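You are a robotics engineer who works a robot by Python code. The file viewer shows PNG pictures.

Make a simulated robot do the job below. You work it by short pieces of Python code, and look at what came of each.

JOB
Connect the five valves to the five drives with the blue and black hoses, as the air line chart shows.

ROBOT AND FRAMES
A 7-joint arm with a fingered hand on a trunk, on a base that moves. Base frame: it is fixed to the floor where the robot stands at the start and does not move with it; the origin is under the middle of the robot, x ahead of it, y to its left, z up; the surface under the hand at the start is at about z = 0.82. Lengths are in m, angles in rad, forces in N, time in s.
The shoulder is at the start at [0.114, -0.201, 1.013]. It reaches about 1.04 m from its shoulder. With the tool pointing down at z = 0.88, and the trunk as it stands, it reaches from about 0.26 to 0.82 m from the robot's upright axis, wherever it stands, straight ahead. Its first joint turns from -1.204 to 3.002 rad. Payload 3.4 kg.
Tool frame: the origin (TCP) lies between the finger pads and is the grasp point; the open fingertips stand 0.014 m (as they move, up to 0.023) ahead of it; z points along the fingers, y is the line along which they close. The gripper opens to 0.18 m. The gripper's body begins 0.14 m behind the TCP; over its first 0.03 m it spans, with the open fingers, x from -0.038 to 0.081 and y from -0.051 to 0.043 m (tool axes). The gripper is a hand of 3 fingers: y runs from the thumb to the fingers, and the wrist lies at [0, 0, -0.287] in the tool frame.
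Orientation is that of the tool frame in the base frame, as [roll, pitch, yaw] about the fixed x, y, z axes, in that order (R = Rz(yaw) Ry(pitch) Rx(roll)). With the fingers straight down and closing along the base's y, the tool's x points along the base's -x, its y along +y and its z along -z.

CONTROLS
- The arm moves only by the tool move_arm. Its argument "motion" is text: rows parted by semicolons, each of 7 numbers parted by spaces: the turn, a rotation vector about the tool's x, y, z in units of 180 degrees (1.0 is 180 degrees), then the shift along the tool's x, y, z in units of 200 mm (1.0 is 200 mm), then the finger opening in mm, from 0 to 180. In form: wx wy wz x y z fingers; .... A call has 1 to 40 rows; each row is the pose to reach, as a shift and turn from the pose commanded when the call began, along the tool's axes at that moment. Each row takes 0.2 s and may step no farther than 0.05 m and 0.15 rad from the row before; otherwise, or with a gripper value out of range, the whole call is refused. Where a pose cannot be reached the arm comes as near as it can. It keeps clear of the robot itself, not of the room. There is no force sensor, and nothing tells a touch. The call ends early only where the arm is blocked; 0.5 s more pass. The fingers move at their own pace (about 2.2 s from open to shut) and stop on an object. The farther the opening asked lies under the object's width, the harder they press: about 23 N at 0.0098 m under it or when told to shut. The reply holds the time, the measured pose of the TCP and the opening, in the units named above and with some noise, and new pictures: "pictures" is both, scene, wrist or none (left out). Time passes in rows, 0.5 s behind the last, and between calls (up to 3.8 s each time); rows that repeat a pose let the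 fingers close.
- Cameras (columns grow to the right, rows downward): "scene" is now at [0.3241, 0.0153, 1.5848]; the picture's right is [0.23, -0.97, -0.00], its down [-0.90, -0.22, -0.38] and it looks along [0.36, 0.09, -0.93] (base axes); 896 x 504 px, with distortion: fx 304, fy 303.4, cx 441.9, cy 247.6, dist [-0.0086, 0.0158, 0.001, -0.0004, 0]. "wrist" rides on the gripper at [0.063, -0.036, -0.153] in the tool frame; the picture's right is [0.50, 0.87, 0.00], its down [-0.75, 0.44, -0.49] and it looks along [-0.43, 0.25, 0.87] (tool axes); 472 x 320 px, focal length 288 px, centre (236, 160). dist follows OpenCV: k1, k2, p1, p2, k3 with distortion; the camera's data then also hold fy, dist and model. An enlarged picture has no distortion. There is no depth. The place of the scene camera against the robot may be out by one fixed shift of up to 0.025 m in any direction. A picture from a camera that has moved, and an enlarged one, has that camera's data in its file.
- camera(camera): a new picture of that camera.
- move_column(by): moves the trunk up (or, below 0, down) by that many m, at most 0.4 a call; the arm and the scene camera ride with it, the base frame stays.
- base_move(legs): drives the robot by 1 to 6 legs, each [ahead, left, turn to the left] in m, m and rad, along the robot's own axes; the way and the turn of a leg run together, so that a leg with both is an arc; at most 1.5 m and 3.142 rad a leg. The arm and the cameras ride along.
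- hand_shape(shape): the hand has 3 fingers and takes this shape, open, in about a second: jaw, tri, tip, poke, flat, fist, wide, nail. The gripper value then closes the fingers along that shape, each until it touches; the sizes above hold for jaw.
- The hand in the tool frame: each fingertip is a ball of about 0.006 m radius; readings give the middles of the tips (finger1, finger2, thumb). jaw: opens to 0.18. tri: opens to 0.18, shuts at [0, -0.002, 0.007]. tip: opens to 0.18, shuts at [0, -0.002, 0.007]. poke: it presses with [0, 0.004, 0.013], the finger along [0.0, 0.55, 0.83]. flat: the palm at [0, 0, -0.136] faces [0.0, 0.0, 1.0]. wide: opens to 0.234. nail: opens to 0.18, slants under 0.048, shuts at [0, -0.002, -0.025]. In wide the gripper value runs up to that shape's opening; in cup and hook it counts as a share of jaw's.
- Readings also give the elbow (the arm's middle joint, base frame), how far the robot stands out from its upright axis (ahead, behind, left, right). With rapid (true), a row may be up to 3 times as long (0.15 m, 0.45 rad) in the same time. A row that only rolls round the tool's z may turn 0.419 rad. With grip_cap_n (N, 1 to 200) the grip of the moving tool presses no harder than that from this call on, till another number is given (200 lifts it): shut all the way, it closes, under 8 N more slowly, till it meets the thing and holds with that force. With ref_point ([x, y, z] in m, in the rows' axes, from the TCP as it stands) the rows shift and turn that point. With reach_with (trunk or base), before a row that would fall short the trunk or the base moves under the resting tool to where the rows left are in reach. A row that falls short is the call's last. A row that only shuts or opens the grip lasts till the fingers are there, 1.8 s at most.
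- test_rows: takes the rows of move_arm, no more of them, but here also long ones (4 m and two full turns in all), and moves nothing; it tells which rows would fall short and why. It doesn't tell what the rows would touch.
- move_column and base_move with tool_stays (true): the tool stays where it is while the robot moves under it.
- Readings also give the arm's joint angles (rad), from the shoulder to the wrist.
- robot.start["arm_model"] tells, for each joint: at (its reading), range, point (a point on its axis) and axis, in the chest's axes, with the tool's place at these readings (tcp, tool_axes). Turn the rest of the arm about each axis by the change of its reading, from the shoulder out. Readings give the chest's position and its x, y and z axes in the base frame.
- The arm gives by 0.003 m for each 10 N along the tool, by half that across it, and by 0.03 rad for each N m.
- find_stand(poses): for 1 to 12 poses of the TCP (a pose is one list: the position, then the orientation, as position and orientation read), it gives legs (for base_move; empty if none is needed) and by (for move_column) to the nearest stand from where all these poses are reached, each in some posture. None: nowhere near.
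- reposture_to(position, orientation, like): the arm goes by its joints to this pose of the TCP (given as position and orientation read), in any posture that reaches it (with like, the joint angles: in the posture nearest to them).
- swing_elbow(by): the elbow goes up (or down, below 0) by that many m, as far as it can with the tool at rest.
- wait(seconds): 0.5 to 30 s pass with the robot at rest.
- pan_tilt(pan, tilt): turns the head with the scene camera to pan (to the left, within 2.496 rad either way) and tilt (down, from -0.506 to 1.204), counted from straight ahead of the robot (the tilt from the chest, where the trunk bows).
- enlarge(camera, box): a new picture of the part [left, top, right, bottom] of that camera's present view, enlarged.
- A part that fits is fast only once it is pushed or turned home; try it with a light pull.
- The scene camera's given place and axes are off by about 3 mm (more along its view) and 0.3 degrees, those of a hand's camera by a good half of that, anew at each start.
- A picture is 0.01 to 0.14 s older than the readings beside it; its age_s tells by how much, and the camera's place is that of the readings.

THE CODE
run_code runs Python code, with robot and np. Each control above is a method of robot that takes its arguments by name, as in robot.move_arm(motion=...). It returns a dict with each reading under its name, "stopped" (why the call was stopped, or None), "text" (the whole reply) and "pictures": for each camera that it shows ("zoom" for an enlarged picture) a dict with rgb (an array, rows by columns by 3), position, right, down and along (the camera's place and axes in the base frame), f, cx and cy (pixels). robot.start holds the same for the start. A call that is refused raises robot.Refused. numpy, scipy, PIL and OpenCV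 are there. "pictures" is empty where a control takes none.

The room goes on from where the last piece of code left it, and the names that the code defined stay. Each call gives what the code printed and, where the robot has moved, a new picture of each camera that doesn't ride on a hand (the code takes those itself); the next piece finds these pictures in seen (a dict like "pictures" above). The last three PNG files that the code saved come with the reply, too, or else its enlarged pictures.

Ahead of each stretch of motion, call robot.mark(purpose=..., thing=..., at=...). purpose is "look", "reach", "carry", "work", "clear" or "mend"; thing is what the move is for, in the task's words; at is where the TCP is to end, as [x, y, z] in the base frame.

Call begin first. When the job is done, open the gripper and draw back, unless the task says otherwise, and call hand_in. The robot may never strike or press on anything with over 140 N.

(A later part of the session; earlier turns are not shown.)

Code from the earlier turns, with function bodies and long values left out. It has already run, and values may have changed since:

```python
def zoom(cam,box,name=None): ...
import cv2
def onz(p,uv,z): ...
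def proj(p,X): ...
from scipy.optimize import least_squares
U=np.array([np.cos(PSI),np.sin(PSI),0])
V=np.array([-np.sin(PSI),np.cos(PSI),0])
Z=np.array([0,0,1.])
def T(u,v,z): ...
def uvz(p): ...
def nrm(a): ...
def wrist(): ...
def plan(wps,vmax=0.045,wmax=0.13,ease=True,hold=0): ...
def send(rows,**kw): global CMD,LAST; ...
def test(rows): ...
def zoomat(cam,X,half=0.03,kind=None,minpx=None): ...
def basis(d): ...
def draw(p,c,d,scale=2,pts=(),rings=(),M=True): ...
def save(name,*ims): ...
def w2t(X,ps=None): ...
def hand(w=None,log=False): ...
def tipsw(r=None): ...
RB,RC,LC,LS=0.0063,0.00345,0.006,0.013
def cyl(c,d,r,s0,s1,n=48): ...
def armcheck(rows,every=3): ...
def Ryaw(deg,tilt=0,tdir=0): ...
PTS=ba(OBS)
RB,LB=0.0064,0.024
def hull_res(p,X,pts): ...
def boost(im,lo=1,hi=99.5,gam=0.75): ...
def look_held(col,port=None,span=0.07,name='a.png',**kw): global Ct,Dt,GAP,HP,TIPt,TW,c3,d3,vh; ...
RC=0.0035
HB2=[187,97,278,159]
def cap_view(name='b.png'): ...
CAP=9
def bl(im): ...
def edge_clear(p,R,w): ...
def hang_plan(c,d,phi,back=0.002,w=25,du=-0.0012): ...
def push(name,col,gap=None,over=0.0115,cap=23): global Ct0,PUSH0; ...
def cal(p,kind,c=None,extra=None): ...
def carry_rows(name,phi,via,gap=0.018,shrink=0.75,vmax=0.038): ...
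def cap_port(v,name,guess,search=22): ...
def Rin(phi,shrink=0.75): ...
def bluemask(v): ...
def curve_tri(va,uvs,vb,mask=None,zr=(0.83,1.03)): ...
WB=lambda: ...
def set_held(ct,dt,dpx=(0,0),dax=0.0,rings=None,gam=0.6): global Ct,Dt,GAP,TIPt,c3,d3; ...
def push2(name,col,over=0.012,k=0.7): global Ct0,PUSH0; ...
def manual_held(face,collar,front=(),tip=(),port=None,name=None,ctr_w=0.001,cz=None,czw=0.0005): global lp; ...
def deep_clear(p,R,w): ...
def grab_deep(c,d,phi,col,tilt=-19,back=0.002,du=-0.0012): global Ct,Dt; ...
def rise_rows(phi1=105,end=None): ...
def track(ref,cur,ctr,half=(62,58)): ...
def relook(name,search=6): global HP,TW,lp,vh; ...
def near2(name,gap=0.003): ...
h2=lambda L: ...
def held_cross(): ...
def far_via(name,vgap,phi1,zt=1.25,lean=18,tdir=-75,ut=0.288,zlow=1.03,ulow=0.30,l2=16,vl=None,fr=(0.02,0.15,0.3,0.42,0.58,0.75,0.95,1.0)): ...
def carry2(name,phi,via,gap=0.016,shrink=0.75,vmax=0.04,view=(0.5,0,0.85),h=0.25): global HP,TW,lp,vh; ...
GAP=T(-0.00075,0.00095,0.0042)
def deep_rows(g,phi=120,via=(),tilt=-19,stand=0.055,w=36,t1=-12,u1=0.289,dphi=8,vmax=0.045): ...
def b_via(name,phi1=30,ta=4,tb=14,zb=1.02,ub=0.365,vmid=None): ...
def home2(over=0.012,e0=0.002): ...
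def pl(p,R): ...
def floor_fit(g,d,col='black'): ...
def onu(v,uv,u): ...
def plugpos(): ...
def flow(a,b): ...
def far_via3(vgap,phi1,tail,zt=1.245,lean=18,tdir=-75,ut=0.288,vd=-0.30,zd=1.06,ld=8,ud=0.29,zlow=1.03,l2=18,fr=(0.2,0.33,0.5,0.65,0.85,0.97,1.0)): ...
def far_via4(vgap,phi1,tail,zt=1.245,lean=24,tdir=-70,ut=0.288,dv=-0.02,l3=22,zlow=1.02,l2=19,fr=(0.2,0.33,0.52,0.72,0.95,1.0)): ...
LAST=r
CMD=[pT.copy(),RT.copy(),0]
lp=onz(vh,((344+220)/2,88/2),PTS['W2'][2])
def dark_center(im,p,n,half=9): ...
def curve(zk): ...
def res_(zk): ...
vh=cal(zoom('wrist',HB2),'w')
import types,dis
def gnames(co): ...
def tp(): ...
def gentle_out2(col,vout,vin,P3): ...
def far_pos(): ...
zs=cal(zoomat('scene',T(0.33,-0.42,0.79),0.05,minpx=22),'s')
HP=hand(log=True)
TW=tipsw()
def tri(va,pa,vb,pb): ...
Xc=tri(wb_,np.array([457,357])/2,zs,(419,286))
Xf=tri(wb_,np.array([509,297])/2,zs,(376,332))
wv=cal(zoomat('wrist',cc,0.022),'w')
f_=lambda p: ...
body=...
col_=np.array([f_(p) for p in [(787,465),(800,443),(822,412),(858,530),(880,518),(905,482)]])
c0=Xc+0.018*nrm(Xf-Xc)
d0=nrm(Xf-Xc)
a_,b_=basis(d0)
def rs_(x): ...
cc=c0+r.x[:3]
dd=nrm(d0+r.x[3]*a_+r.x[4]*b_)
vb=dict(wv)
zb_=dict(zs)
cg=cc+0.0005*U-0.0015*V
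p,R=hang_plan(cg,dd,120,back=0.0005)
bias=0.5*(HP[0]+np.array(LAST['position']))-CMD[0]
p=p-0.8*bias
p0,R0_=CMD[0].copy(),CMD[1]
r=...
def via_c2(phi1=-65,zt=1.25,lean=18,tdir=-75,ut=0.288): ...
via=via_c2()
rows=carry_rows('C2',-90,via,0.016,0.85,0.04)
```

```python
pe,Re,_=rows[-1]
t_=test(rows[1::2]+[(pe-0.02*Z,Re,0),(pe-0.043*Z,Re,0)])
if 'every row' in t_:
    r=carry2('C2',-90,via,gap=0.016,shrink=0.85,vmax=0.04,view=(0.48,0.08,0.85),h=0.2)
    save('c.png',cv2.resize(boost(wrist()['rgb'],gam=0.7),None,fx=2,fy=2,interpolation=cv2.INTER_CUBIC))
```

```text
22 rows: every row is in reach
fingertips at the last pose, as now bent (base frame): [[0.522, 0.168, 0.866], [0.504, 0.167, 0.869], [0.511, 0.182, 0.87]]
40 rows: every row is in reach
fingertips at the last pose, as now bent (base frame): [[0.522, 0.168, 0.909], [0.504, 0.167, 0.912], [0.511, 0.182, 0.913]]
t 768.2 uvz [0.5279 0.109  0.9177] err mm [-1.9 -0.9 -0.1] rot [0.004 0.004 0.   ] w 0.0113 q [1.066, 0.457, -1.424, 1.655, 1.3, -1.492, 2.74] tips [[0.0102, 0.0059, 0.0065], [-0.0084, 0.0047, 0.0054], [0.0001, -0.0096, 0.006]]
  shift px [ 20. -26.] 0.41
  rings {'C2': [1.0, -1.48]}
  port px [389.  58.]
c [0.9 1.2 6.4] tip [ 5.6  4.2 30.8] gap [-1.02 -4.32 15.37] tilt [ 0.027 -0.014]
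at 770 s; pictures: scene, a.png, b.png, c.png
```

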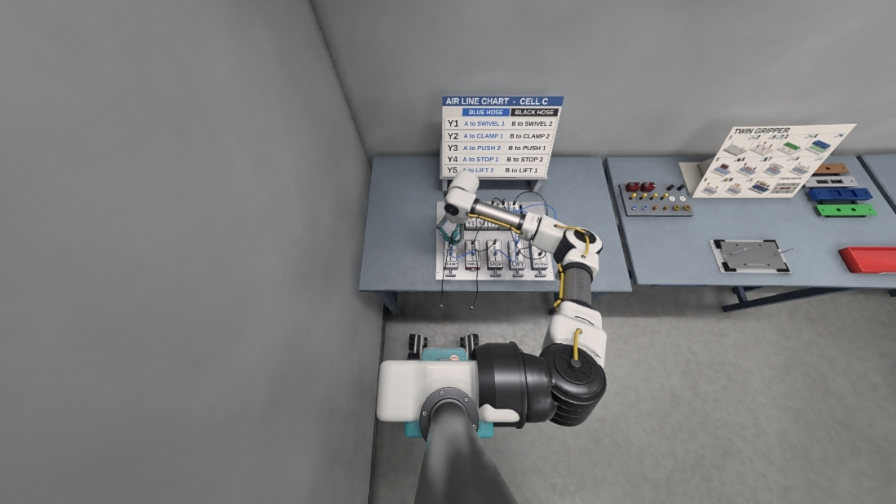

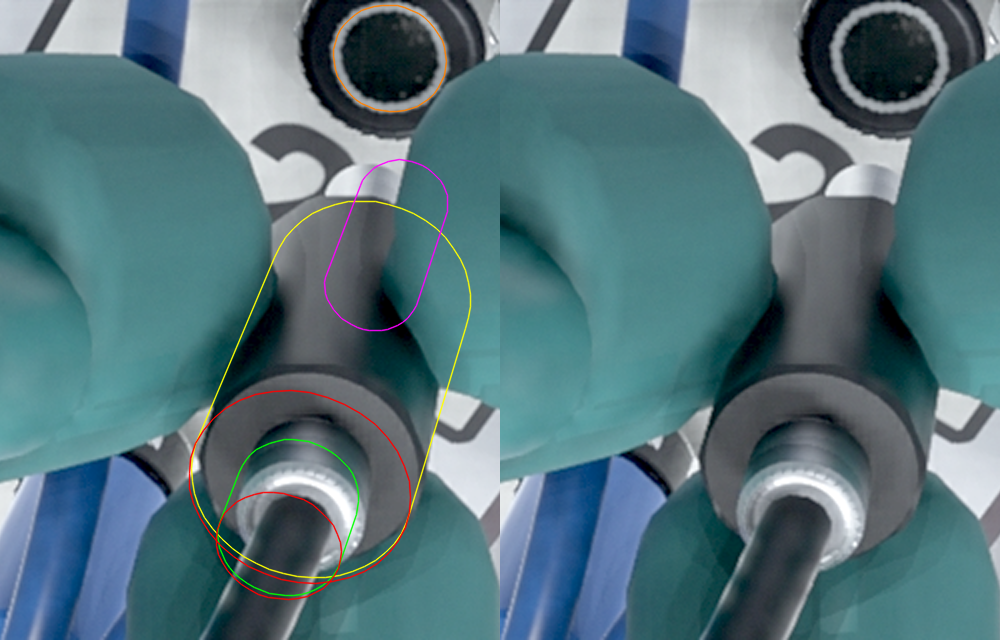

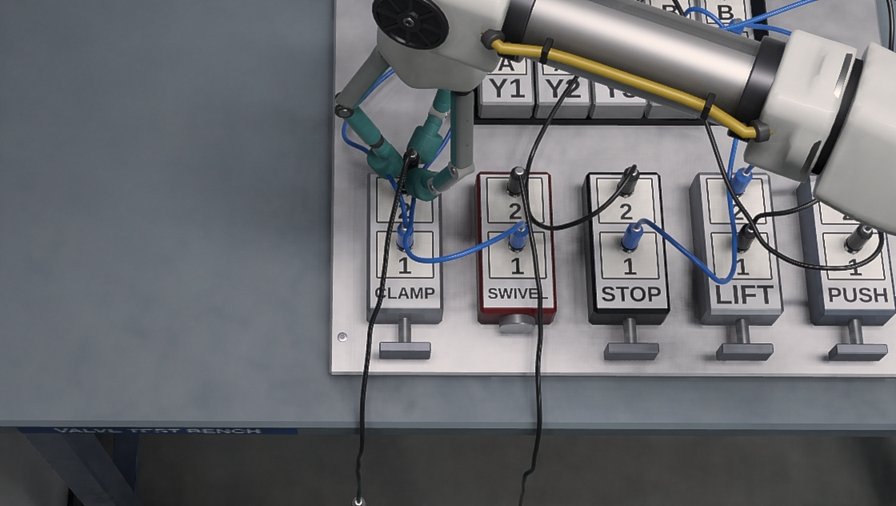

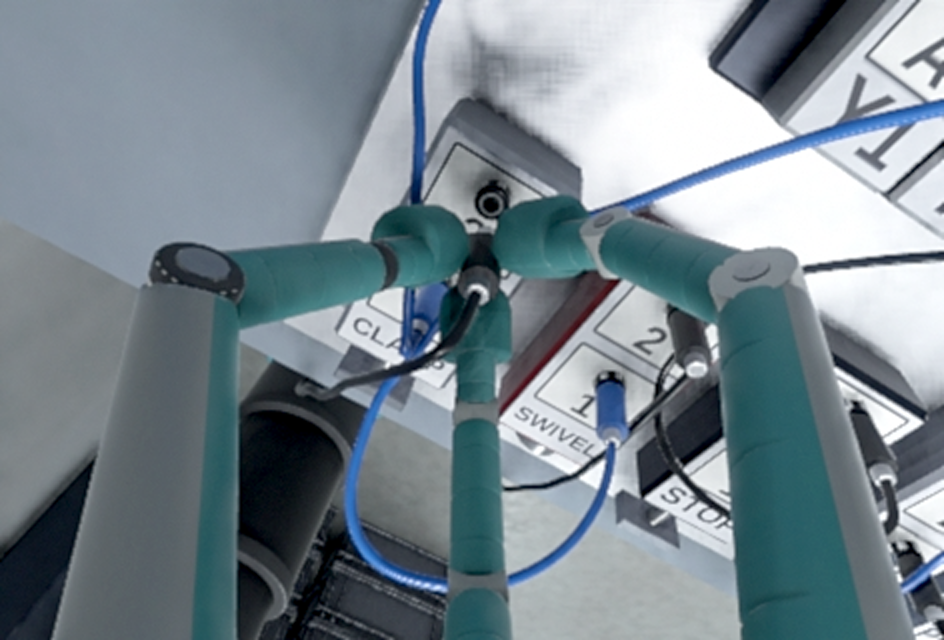

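```python
manual_held((312,462),(302,519),front=[(350,197),(305,204)],tip=[(326,193),(343,171),(370,164),(393,168)],port=(389,58),name='C2',cz=0.0064,czw=0.001)
```

```text
res [ 0.4  1.6 -0.4 -0.9 -1.8 -0.6  0.6  0.2 -0.1  1.3 -0.8 -0.3  0.   0.7 -0.5  0.1]
c [1.3 0.8 7.1] tip [ 3.8  2.7 31.9] gap [-3.   -2.76 14.68] tilt [-0.063  0.028]
at 770 s; pictures: a.png
```

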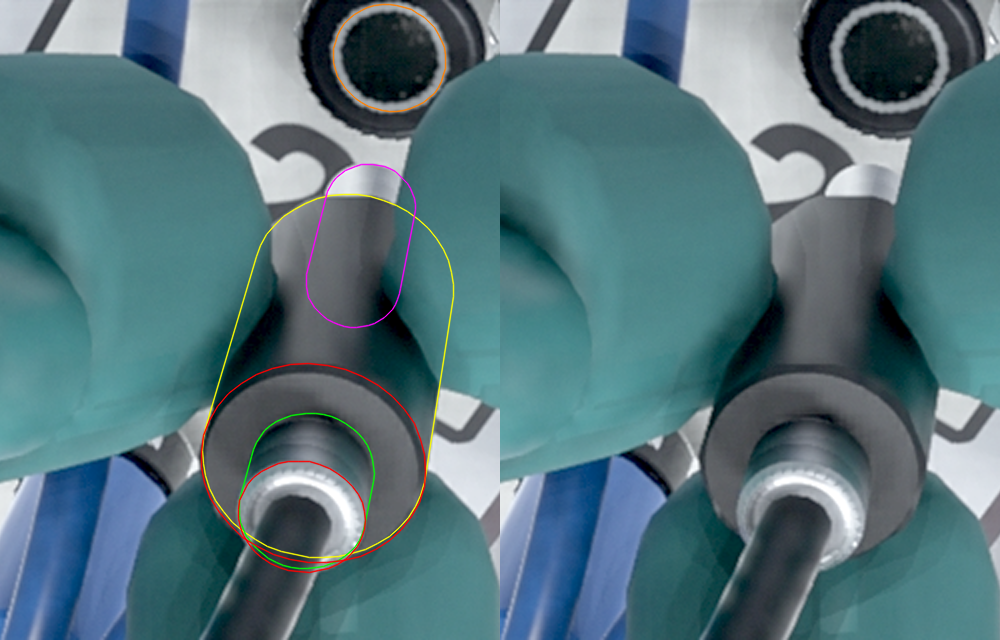

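```python
near2('C2',gap=0.003)
save('c.png',cv2.resize(boost(wrist()['rgb'],gam=0.7),None,fx=2,fy=2,interpolation=cv2.INTER_CUBIC))
```

```text
t 775.4 uvz [0.5315 0.114  0.9051] err mm [ 0.5  0.8 -1.1] rot [0.001 0.001 0.001] w 0.0116 q [1.058, 0.45, -1.471, 1.679, 1.213, -1.457, 2.789] tips [[0.0097, 0.0079, 0.0069], [-0.0087, 0.0023, 0.0064], [0.0002, -0.0094, 0.0062]]
  shift px [32.  8.] 0.47
  rings {}
  no ring seen
  arc C2 [0.24 0.06 0.  ] q 13
  port px [372. 203.]
c [1.3 0.8 7.1] tip [ 3.8  2.7 31.9] gap [1.29 0.8  3.28] tilt [ 0.001 -0.001]
at 777 s; pictures: scene, a.png, c.png
```

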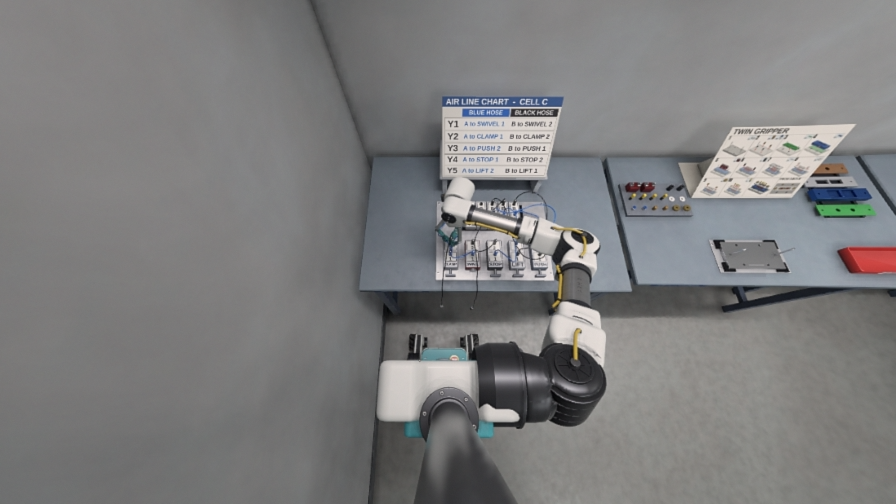

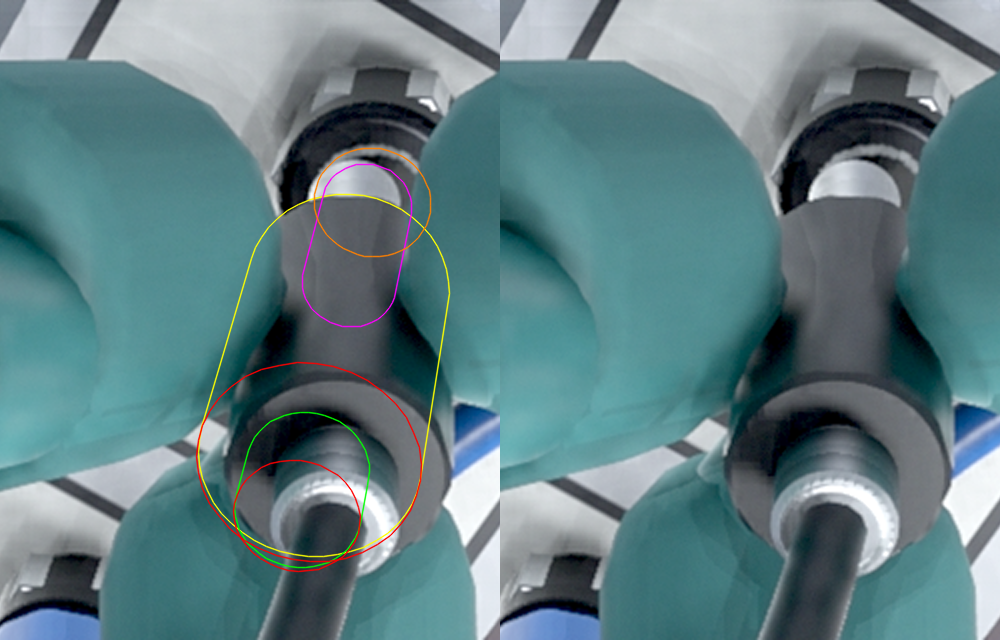

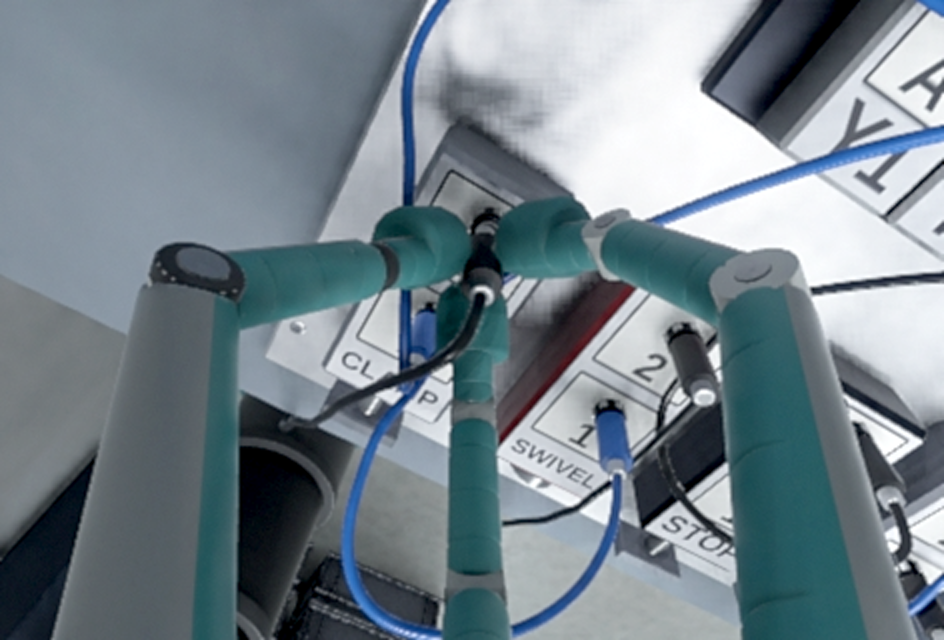

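```python
manual_held((338,472),(335,523),front=[(345,197),(300,204),(392,205)],tip=[(308,197),(323,169),(355,159),(385,171),(400,200)],port=(371,203),name='C2',cz=0.007,czw=0.001)
f2=lambda p:np.array([(p[0]+220+.5)/2-.5,(p[1]+.5)/2-.5])
for z_ in (0.875,0.885,0.895): print(z_,np.round(uvz(onz(vh,f2((475,428)),z_)-lp)*1e3,1))
wb_=cal(wrist(),'w')
for z_ in (0.875,0.885,0.895): print(z_,np.round(uvz(onz(wb_,np.array((655,222))/2,z_)-lp)*1e3,1))
print(np.round([uvz(x-lp)*1e3 for x in tipsw()],1))
z=zoom('wrist',[200,90,320,171]);save('b.png',cv2.resize(boost(z['rgb'],gam=0.6),None,fx=2,fy=2,interpolation=cv2.INTER_CUBIC))
zs=zoomat('scene',PTS['C2']+0.02*Z,0.04,minpx=20);save('c.png',boost(zs['rgb'],gam=0.7))
```

```text
res [-0.2 -0.3 -0.2  1.2 -1.6  0.7 -0.8  0.5  0.6  0.4  0.4  1.2 -1.8 -0.9 -0.   0.2 -0.3 -0.2]
c [1.5 1.6 7.2] tip [ 3.5  1.7 32.1] gap [1.1  1.69 3.15] tilt [-0.016  0.07 ]
0.875 [ -8.4 -13.9   5.1]
0.885 [ -3.6 -11.7  15.1]
0.895 [ 1.2 -9.4 25.1]
0.875 [ 35.4 -43.7   5.1]
0.885 [ 37.7 -39.8  15.1]
0.895 [ 40.1 -35.9  25.1]
[[10.  -6.5 27.4]
 [-8.3 -1.  30.1]
 [ 0.6 10.7 30.3]]
at 782 s; pictures: a.png, b.png, c.png
```

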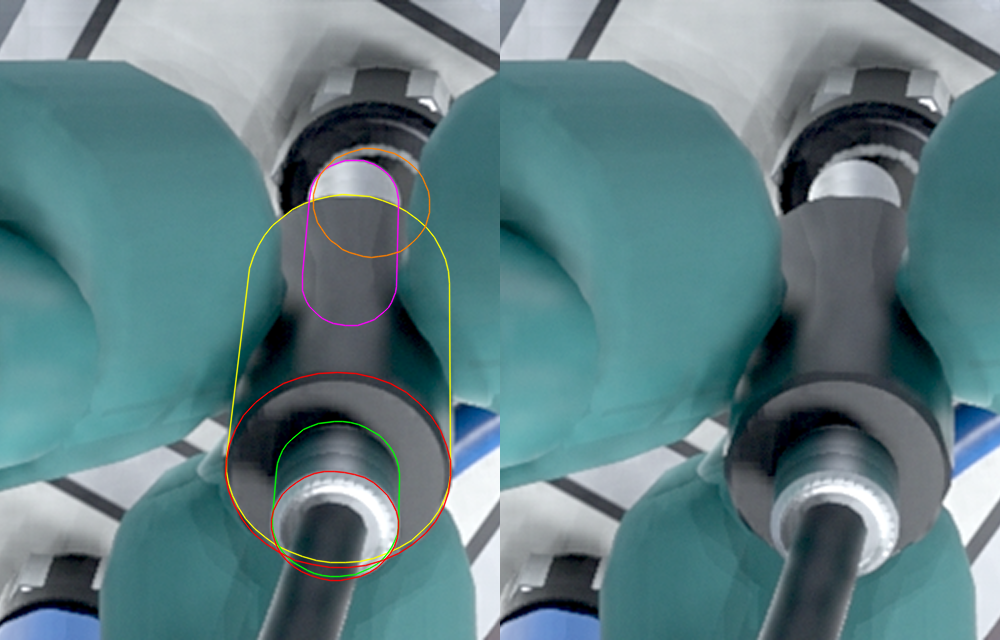

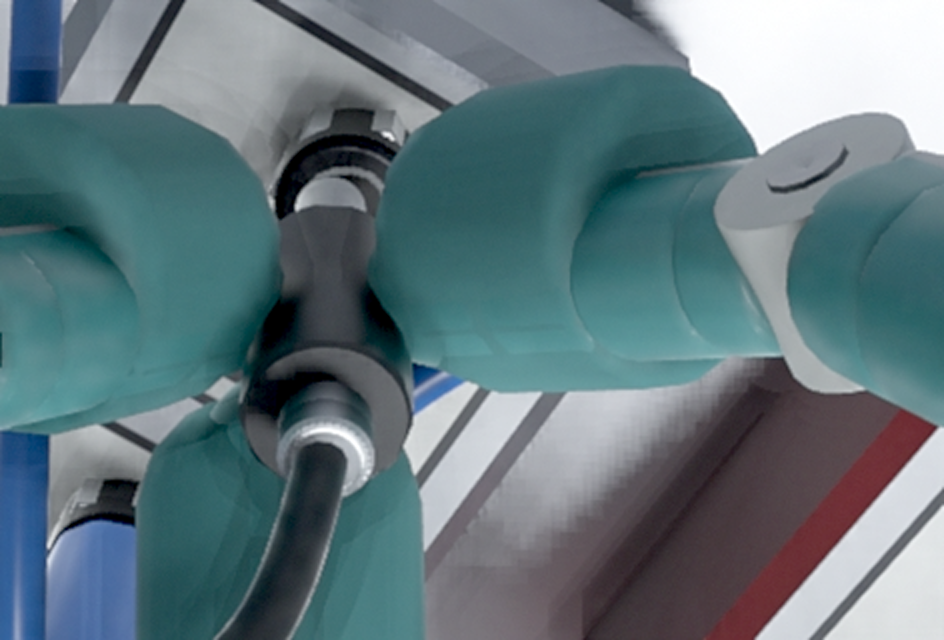

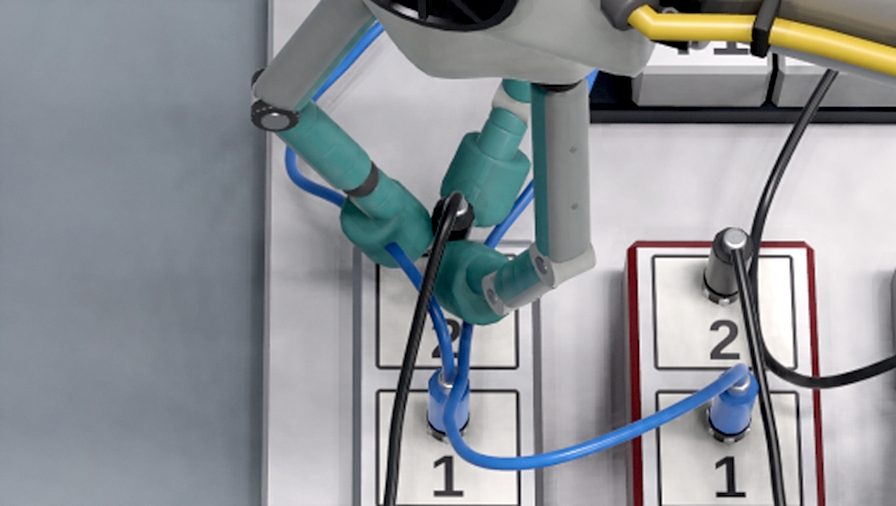

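```python
near2('C2',gap=0.0025)
```

```text
t 786.8 uvz [0.5305 0.1125 0.9067] err mm [ 1.3 -1.2  1.2] rot [ 0.001  0.    -0.   ] w 0.0117 q [1.072, 0.415, -1.501, 1.674, 1.178, -1.508, 2.838] tips [[0.0097, 0.0079, 0.0069], [-0.0087, 0.0023, 0.0064], [0.0002, -0.0094, 0.0062]]
  shift px [14.  0.] 0.71
  rings {}
  no ring seen
  arc C2 [-0.15 -1.37  0.  ] q 48
  port px [343. 184.]
c [1.9 2.3 7.2] tip [ 3.9  2.4 32.1] gap [ 1.51 -1.14  3.8 ] tilt [-0.    -0.003]
at 787 s; pictures: scene, a.png
```

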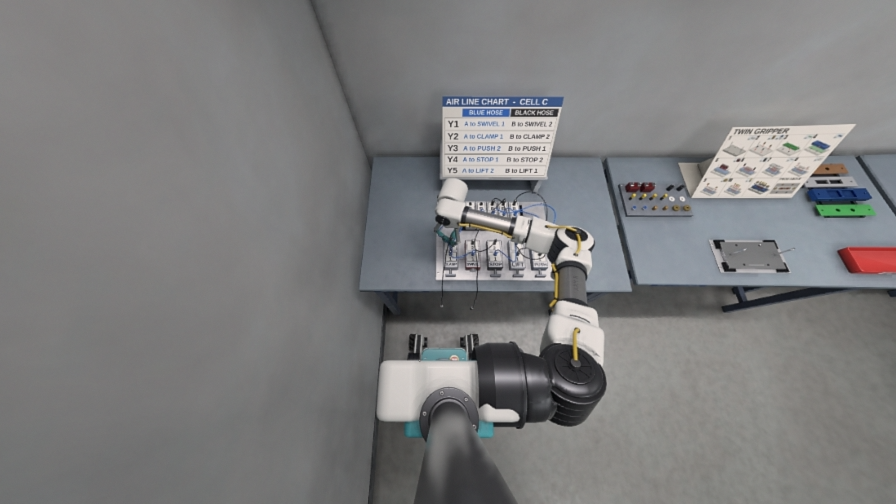

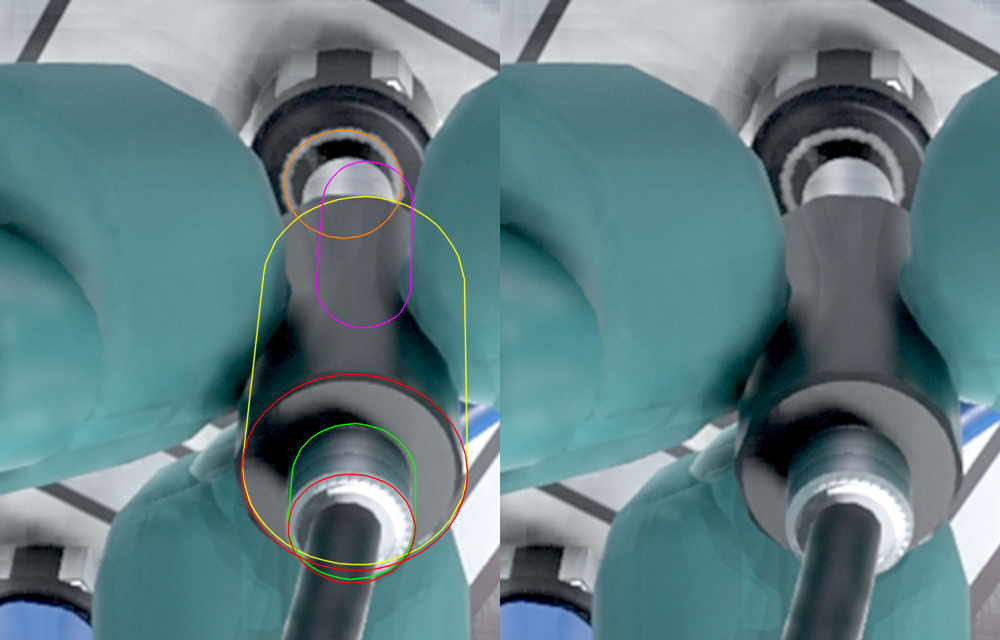

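```python
manual_held((349,472),(350,524),front=[(345,196),(295,208),(395,203)],tip=[(303,199),(319,167),(348,157),(378,167),(394,197)],port=(343,184),name='C2',cz=0.007,czw=0.001)
if np.hypot(*uvz(GAP)[:2])<0.0013: ok=push2('C2','black',k=0.8)
```

```text
res [ 0.2 -0.1 -0.2  1.1 -1.6 -0.3  0.2  0.5  0.5  0.4  0.4  0.5 -1.9 -1.1  0.   0.4 -0.1 -0.1]
c [1.7 1.8 7.4] tip [ 3.5  1.2 32.3] gap [1.02 0.05 3.67] tilt [-0.011  0.022]
t 788.3 uvz [0.5282 0.1144 0.8961] err mm [-0.4  0.5  2.3] rot [ 0.001 -0.001  0.001] w 0.0117 q [1.058, 0.408, -1.506, 1.655, 1.164, -1.494, 2.827] tips [[0.0097, 0.0079, 0.0069], [-0.0077, 0.0034, 0.0059], [-0.0001, -0.008, 0.0061]]
  blocked by mm 1.1
t 789.6 uvz [0.5352 0.1164 0.886 ] err mm [6.3 3.3 9.2] rot [ 0.006 -0.009  0.001] w 0.0096 q [1.045, 0.398, -1.508, 1.627, 1.145, -1.475, 2.812] tips [[-0.0088, 0.0134, 0.0009], [-0.0074, -0.0081, 0.0036], [0.0, -0.0012, 0.0017]]
  push mm 8.0 hand travel past entry 17.0
at 790 s; pictures: scene, b.png, a.png
```

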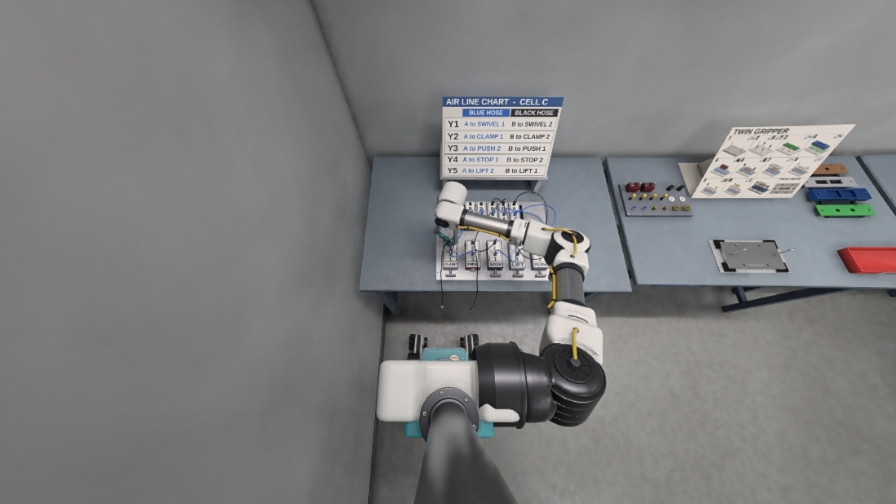

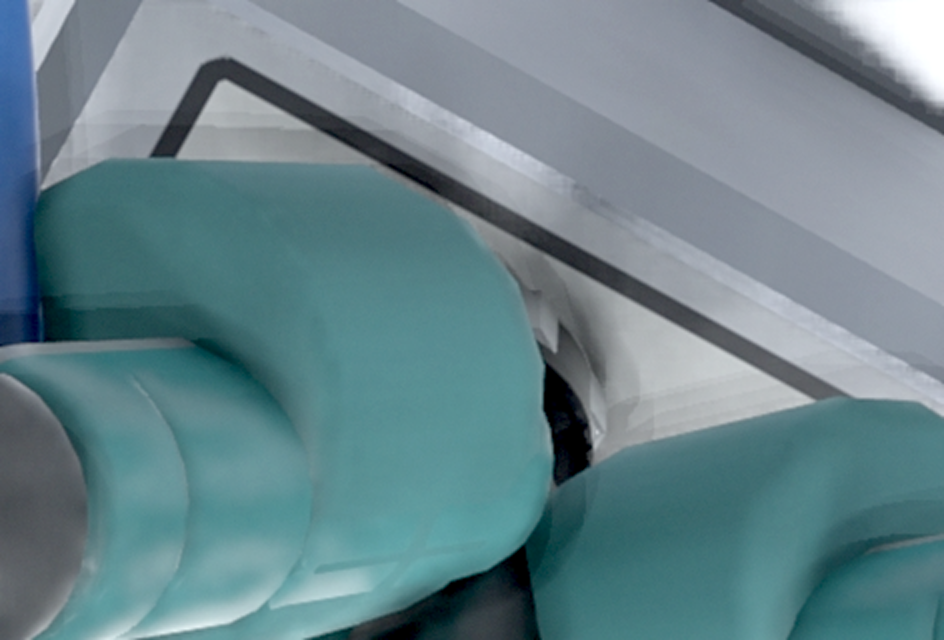

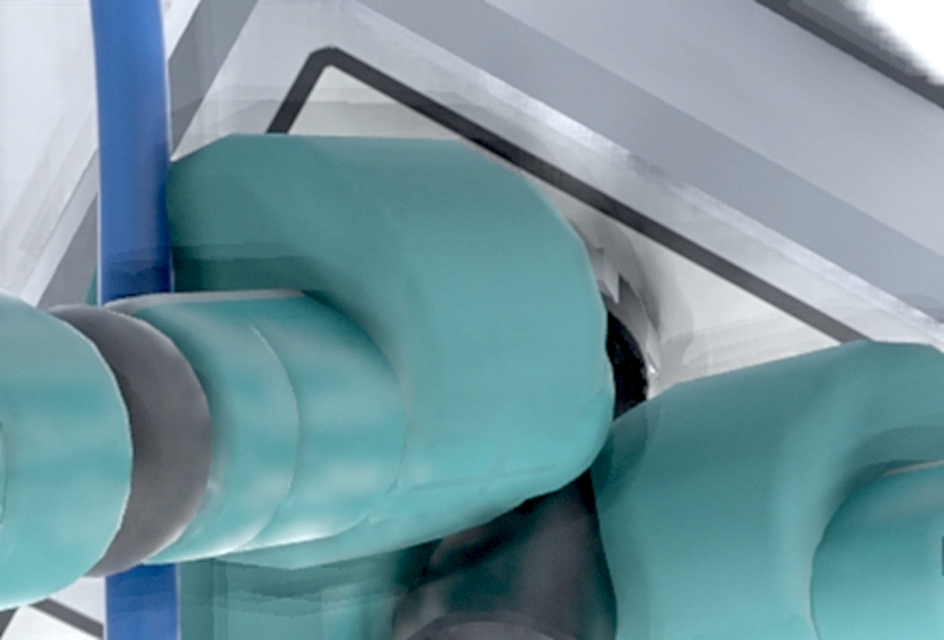

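```python
z=zoom('wrist',[180,90,300,171]);save('a.png',cv2.resize(boost(z['rgb'],gam=0.6),None,fx=2,fy=2,interpolation=cv2.INTER_CUBIC))
zs=zoomat('scene',PTS['C2']+0.02*Z,0.04,minpx=20);save('c.png',boost(zs['rgb'],gam=0.7))
print(np.round([uvz(x-lp)*1e3 for x in tipsw()],1),np.round(uvz(CMD[0]-lp)*1e3,1))
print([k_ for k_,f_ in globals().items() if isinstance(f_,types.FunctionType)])
```

```text
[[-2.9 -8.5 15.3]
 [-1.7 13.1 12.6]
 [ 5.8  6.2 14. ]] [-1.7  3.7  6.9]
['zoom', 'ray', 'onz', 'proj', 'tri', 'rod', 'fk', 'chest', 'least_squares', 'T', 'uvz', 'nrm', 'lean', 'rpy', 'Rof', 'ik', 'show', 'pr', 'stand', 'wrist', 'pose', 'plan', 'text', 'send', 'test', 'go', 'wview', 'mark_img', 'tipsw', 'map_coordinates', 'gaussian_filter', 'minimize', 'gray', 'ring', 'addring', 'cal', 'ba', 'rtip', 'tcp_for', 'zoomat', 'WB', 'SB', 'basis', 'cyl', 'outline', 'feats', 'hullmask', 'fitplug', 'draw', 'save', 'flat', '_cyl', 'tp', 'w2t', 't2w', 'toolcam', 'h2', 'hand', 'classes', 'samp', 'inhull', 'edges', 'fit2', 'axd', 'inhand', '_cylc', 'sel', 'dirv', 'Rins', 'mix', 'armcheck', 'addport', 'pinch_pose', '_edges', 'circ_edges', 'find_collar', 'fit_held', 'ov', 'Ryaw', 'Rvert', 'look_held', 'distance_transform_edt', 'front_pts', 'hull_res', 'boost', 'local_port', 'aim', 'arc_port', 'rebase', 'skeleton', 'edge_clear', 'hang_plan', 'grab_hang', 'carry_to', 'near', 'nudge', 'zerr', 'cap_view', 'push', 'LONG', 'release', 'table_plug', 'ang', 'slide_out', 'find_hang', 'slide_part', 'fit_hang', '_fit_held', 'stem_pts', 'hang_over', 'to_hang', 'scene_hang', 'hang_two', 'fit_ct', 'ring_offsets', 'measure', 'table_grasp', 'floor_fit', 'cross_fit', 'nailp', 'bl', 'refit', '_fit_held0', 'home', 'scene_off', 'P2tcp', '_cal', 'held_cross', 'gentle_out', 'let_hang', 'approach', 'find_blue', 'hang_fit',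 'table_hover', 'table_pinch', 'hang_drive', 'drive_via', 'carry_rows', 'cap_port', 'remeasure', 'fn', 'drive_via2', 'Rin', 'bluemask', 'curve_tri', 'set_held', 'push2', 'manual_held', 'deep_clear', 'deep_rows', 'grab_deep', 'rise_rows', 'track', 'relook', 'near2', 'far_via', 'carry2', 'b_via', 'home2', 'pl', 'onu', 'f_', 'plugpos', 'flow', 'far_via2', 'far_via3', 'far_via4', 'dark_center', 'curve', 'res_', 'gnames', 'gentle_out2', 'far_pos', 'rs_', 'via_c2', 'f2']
at 790 s; pictures: a.png, c.png
```

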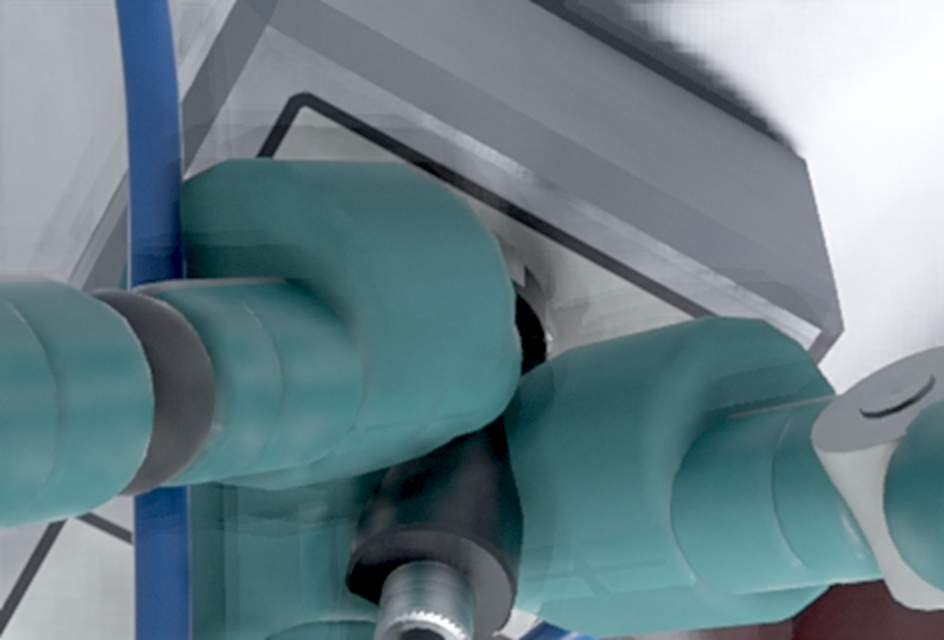

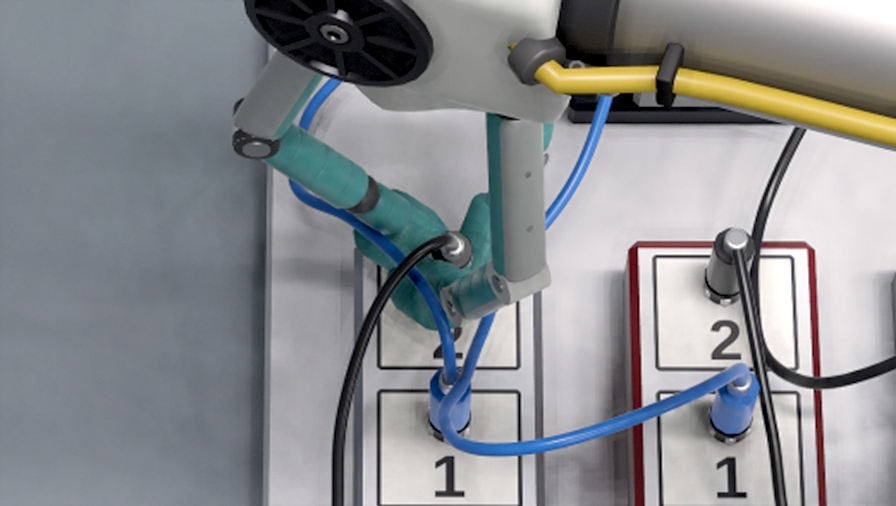

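```python
p0=CMD[0].copy();R=CMD[1]
robot.mark(purpose='clear',thing='black hose',at=[float(x) for x in p0+0.013*Z])
send([(p0+0.005*Z,R,0),(p0+0.009*Z,R,0),(p0+0.009*Z,R,32),(p0+0.013*Z,R,32)],grip_cap_n=14)
HP=hand(log=True);vh=cal(zoom('wrist',HB2),'w');save('a.png',cv2.resize(boost(vh['rgb'],gam=0.6),None,fx=2,fy=2,interpolation=cv2.INTER_CUBIC))
zs=zoomat('scene',PTS['C2']+0.02*Z,0.04,minpx=20);save('c.png',boost(zs['rgb'],gam=0.7))
print(np.round([uvz(x-lp)*1e3 for x in tipsw()],1))
```

```text
t 791.3 uvz [0.528  0.1126 0.8901] err mm [-0.4 -1.3  0.3] rot [-0.     0.001  0.001] w 0.0324 q [1.045, 0.408, -1.504, 1.651, 1.154, -1.491, 2.826] tips [[0.0203, 0.0121, 0.0068], [-0.0194, 0.0127, 0.0063], [-0.0006, -0.0224, 0.0067]]
[[ 17.3  -9.3  11.6]
 [-22.2  -9.8  15.4]
 [ -3.4  25.2  13.5]]
at 792 s; pictures: scene, a.png, c.png
```

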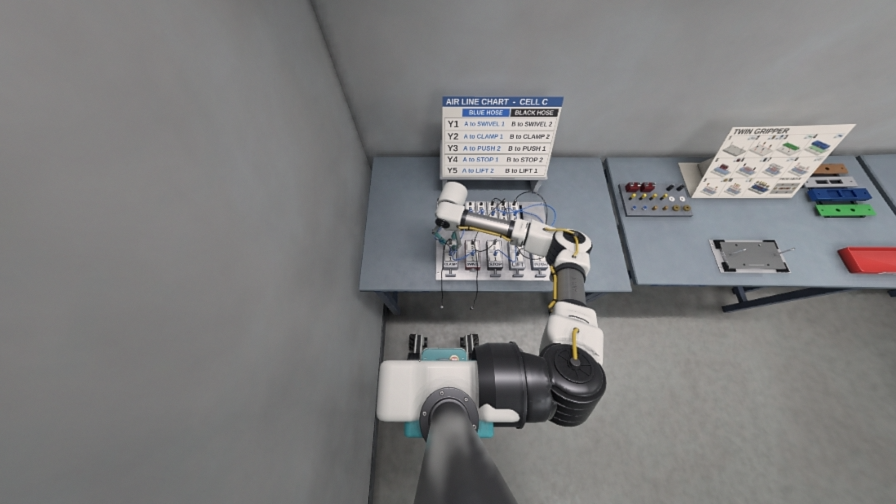

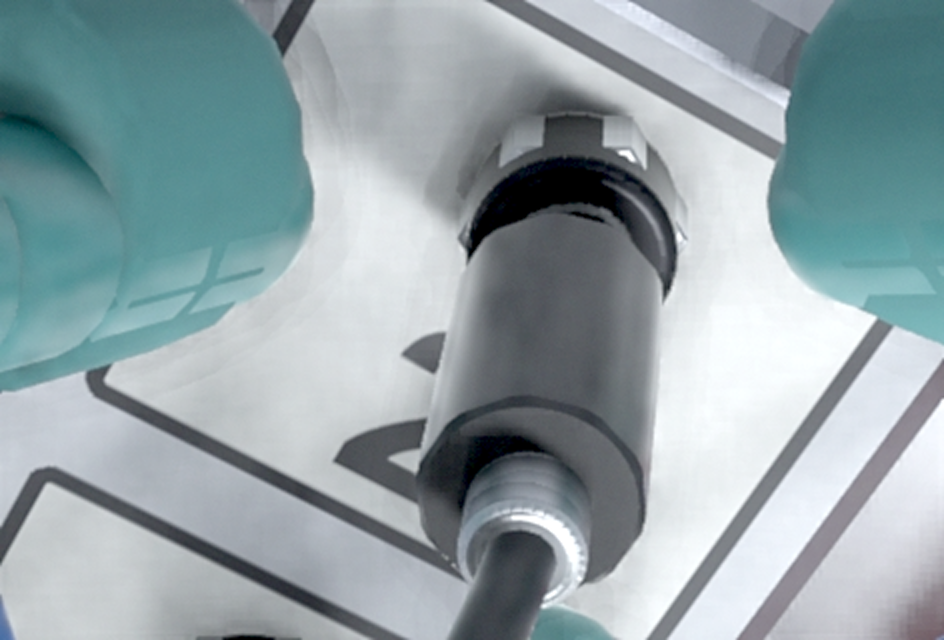

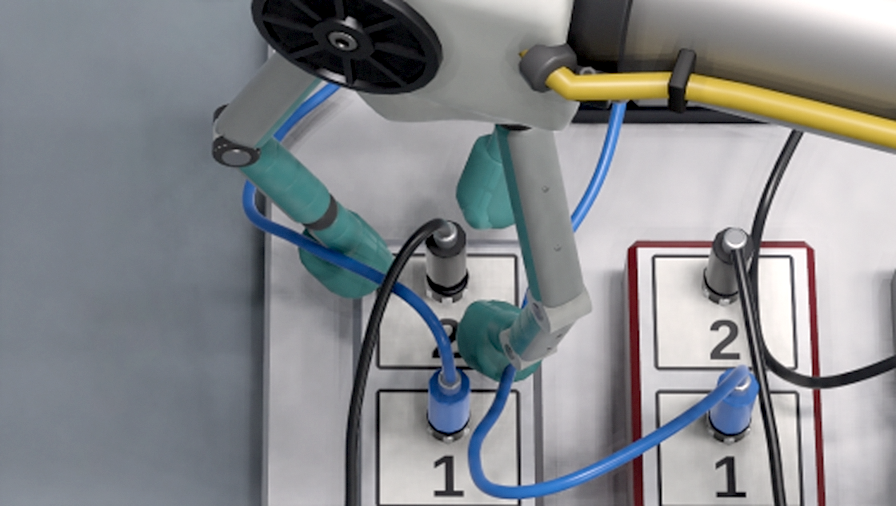

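```python
f3=lambda p:(np.array(p,float)+.5)/2-.5
# port axis from the cap outline (radius 6.9 mm) and body outline
body=np.array([f3(p) for p in [(418,480),(428,540),(440,370),(458,290),(490,232),(550,210),(620,230),(655,275),(660,350),(652,450),(640,540),(605,578)]])
ring_=np.array([f3(p) for p in [(555,208),(580,206),(605,212)]])
colp=np.array([f3(p) for p in [(458,550),(463,500),(590,520),(587,565),(560,598)]])
c0=lp+0.016*Z;d0=-Z;a_,b_=basis(d0)
def rs_(x):
    c=c0+x[:3];d=nrm(d0+x[3]*a_+x[4]*b_);m=c+d*((lp[2]-c[2])/d[2])
    return np.r_[hull_res(vh,cyl(c,d,RB,-LB/2,LB/2),body),hull_res(vh,cyl(c,d,RC,-LB/2-LC,-LB/2),colp),(proj(vh,c-0.012*d)-f3((532,497)))/1.5,(m-lp)[:2]/0.0007,x[3:]/0.05]
r=least_squares(rs_,np.zeros(5),x_scale=[.001]*3+[.05]*2);cP=c0+r.x[:3];dP=nrm(d0+r.x[3]*a_+r.x[4]*b_);print(np.round(r.fun,1),np.round(uvz(cP-lp)*1e3,1),uvz(dP))
vb=dict(vh);vb['rgb']=boost(vh['rgb'],gam=0.6);save('a.png',draw(vb,cP,dP,rings=[lp],M=False))
print('tool z',uvz(HP[1][:,2]),'plug in tool',np.round(w2t(cP,HP)*1e3,1),'hand-cmd',np.round(uvz(HP[0]-CMD[0])*1e3,1))
```

```text
[-1.1  1.3 -0.5 -0.7  0.8  0.9  0.2 -1.1 -0.5 -0.2  1.5  1.8 -0.7  1.1 -1.2 -0.  -1.2 -0.6  1.2 -0.6  3.1  0.7  0.4] [-0.5  2.9 18.9] [ 0.0168 -0.0369 -0.9992]
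tool z [-0.0826  0.0034 -0.9966] plug in tool [ 2.1 -0.   1.1] hand-cmd [-0.8 -0.8  0.3]
at 792 s; pictures: a.png
```

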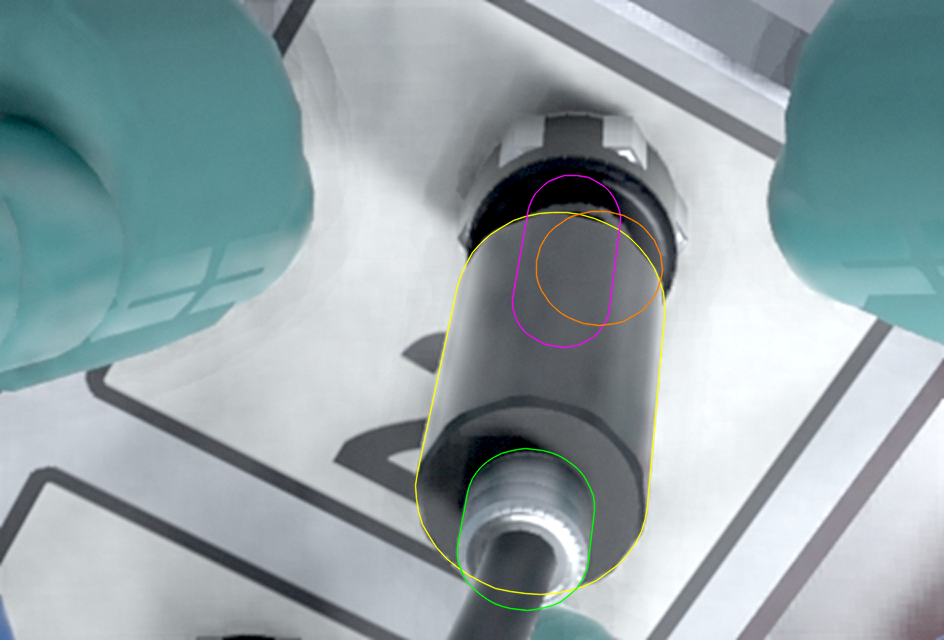

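```python
Rn=Ryaw(-90);bias=0.5*(HP[0]+np.array(LAST['position']))-CMD[0];pn=cP-Rn@np.array([0,-0.0015,0.007])-0.6*bias
robot.mark(purpose='mend',thing='black hose in CLAMP 2',at=[float(x) for x in pn])
rows=plan([(pn,Rn,24)],vmax=0.01)+[(pn,Rn,22),(pn,Rn,0),(pn,Rn,0)]
r=send(rows,grip_cap_n=9)
HP=hand(log=True);vh=cal(zoom('wrist',HB2),'w');save('a.png',cv2.resize(boost(vh['rgb'],gam=0.6),None,fx=2,fy=2,interpolation=cv2.INTER_CUBIC));print(np.round(w2t(cP,HP)*1e3,1))
```

```text
t 793.6 uvz [0.5304 0.1133 0.8947] err mm [ 0.1  1.2 -0.9] rot [ 0.003  0.002 -0.004] w 0.0081 q [1.054, 0.442, -1.539, 1.737, 1.077, -1.461, 2.894] tips [[0.0085, 0.0048, 0.0076], [-0.0081, 0.0061, 0.0064], [-0.0005, -0.0112, 0.0077]]
[ 1.  -0.5  7.4]
at 794 s; pictures: scene, a.png
```

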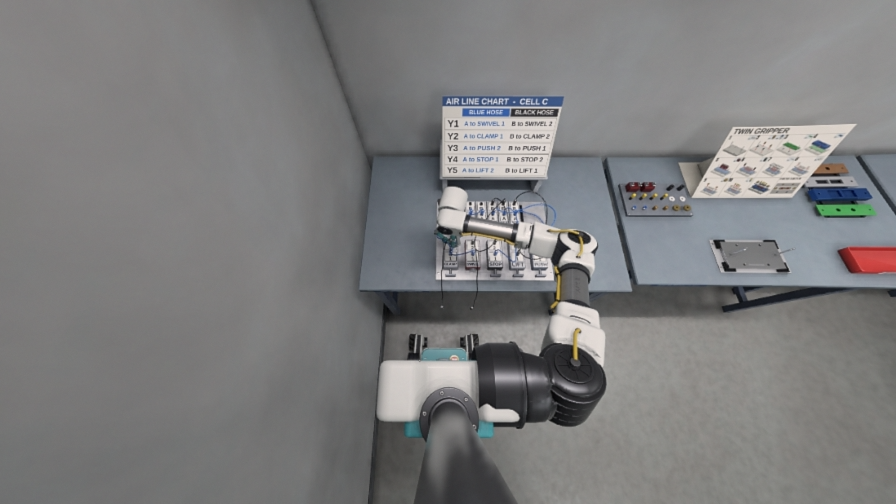

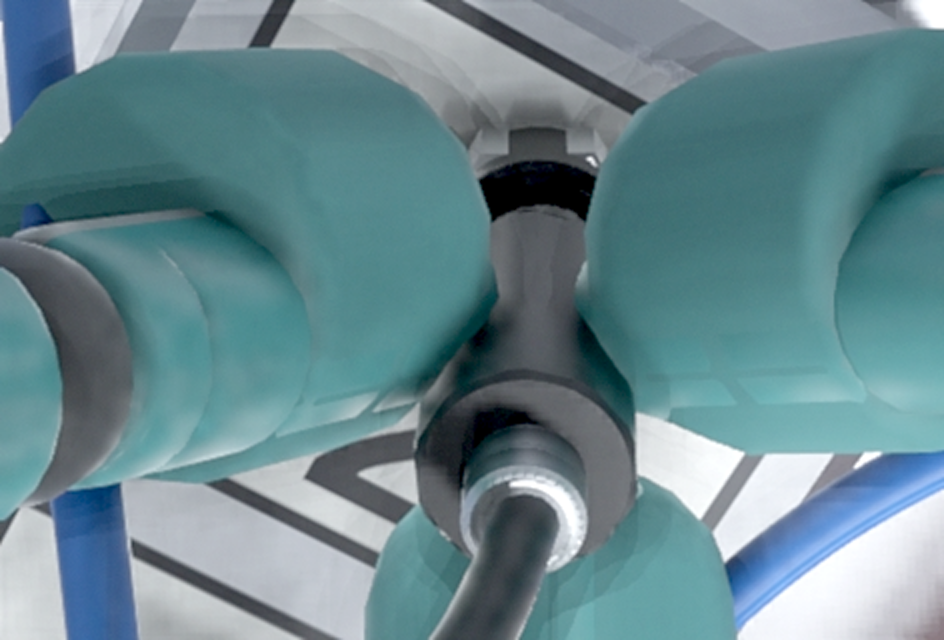

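```python
p0=CMD[0].copy();R=CMD[1];zs0=0.5*(HP[0][2]+LAST['position'][2])
robot.mark(purpose='work',thing='black hose into CLAMP 2',at=[float(x) for x in p0-0.007*Z])
send([(p0-h*Z,R,0) for h in (0.002,0.006,0.011,0.0165)],grip_cap_n=23)
H_=hand();zs1=0.5*(H_[0][2]+LAST['position'][2]);push.e=zs1-CMD[0][2]-0.0015;print('travel',round((zs0-zs1)*1e3,1),'push',round(push.e*1e3,1))
cap_view();z=zoom('wrist',HB2);save('a.png',cv2.resize(boost(z['rgb'],gam=0.6),None,fx=2,fy=2,interpolation=cv2.INTER_CUBIC))
```

```text
t 794.7 uvz [0.5311 0.1133 0.8875] err mm [0.8 1.3 8.4] rot [ 0.009  0.001 -0.001] w 0.0089 q [1.042, 0.435, -1.541, 1.712, 1.065, -1.445, 2.878] tips [[0.0062, 0.0055, 0.0071], [-0.008, 0.0059, 0.0074], [0.0005, -0.0081, 0.0065]]
travel 8.4 push 6.4
at 795 s; pictures: scene, b.png, a.png
```

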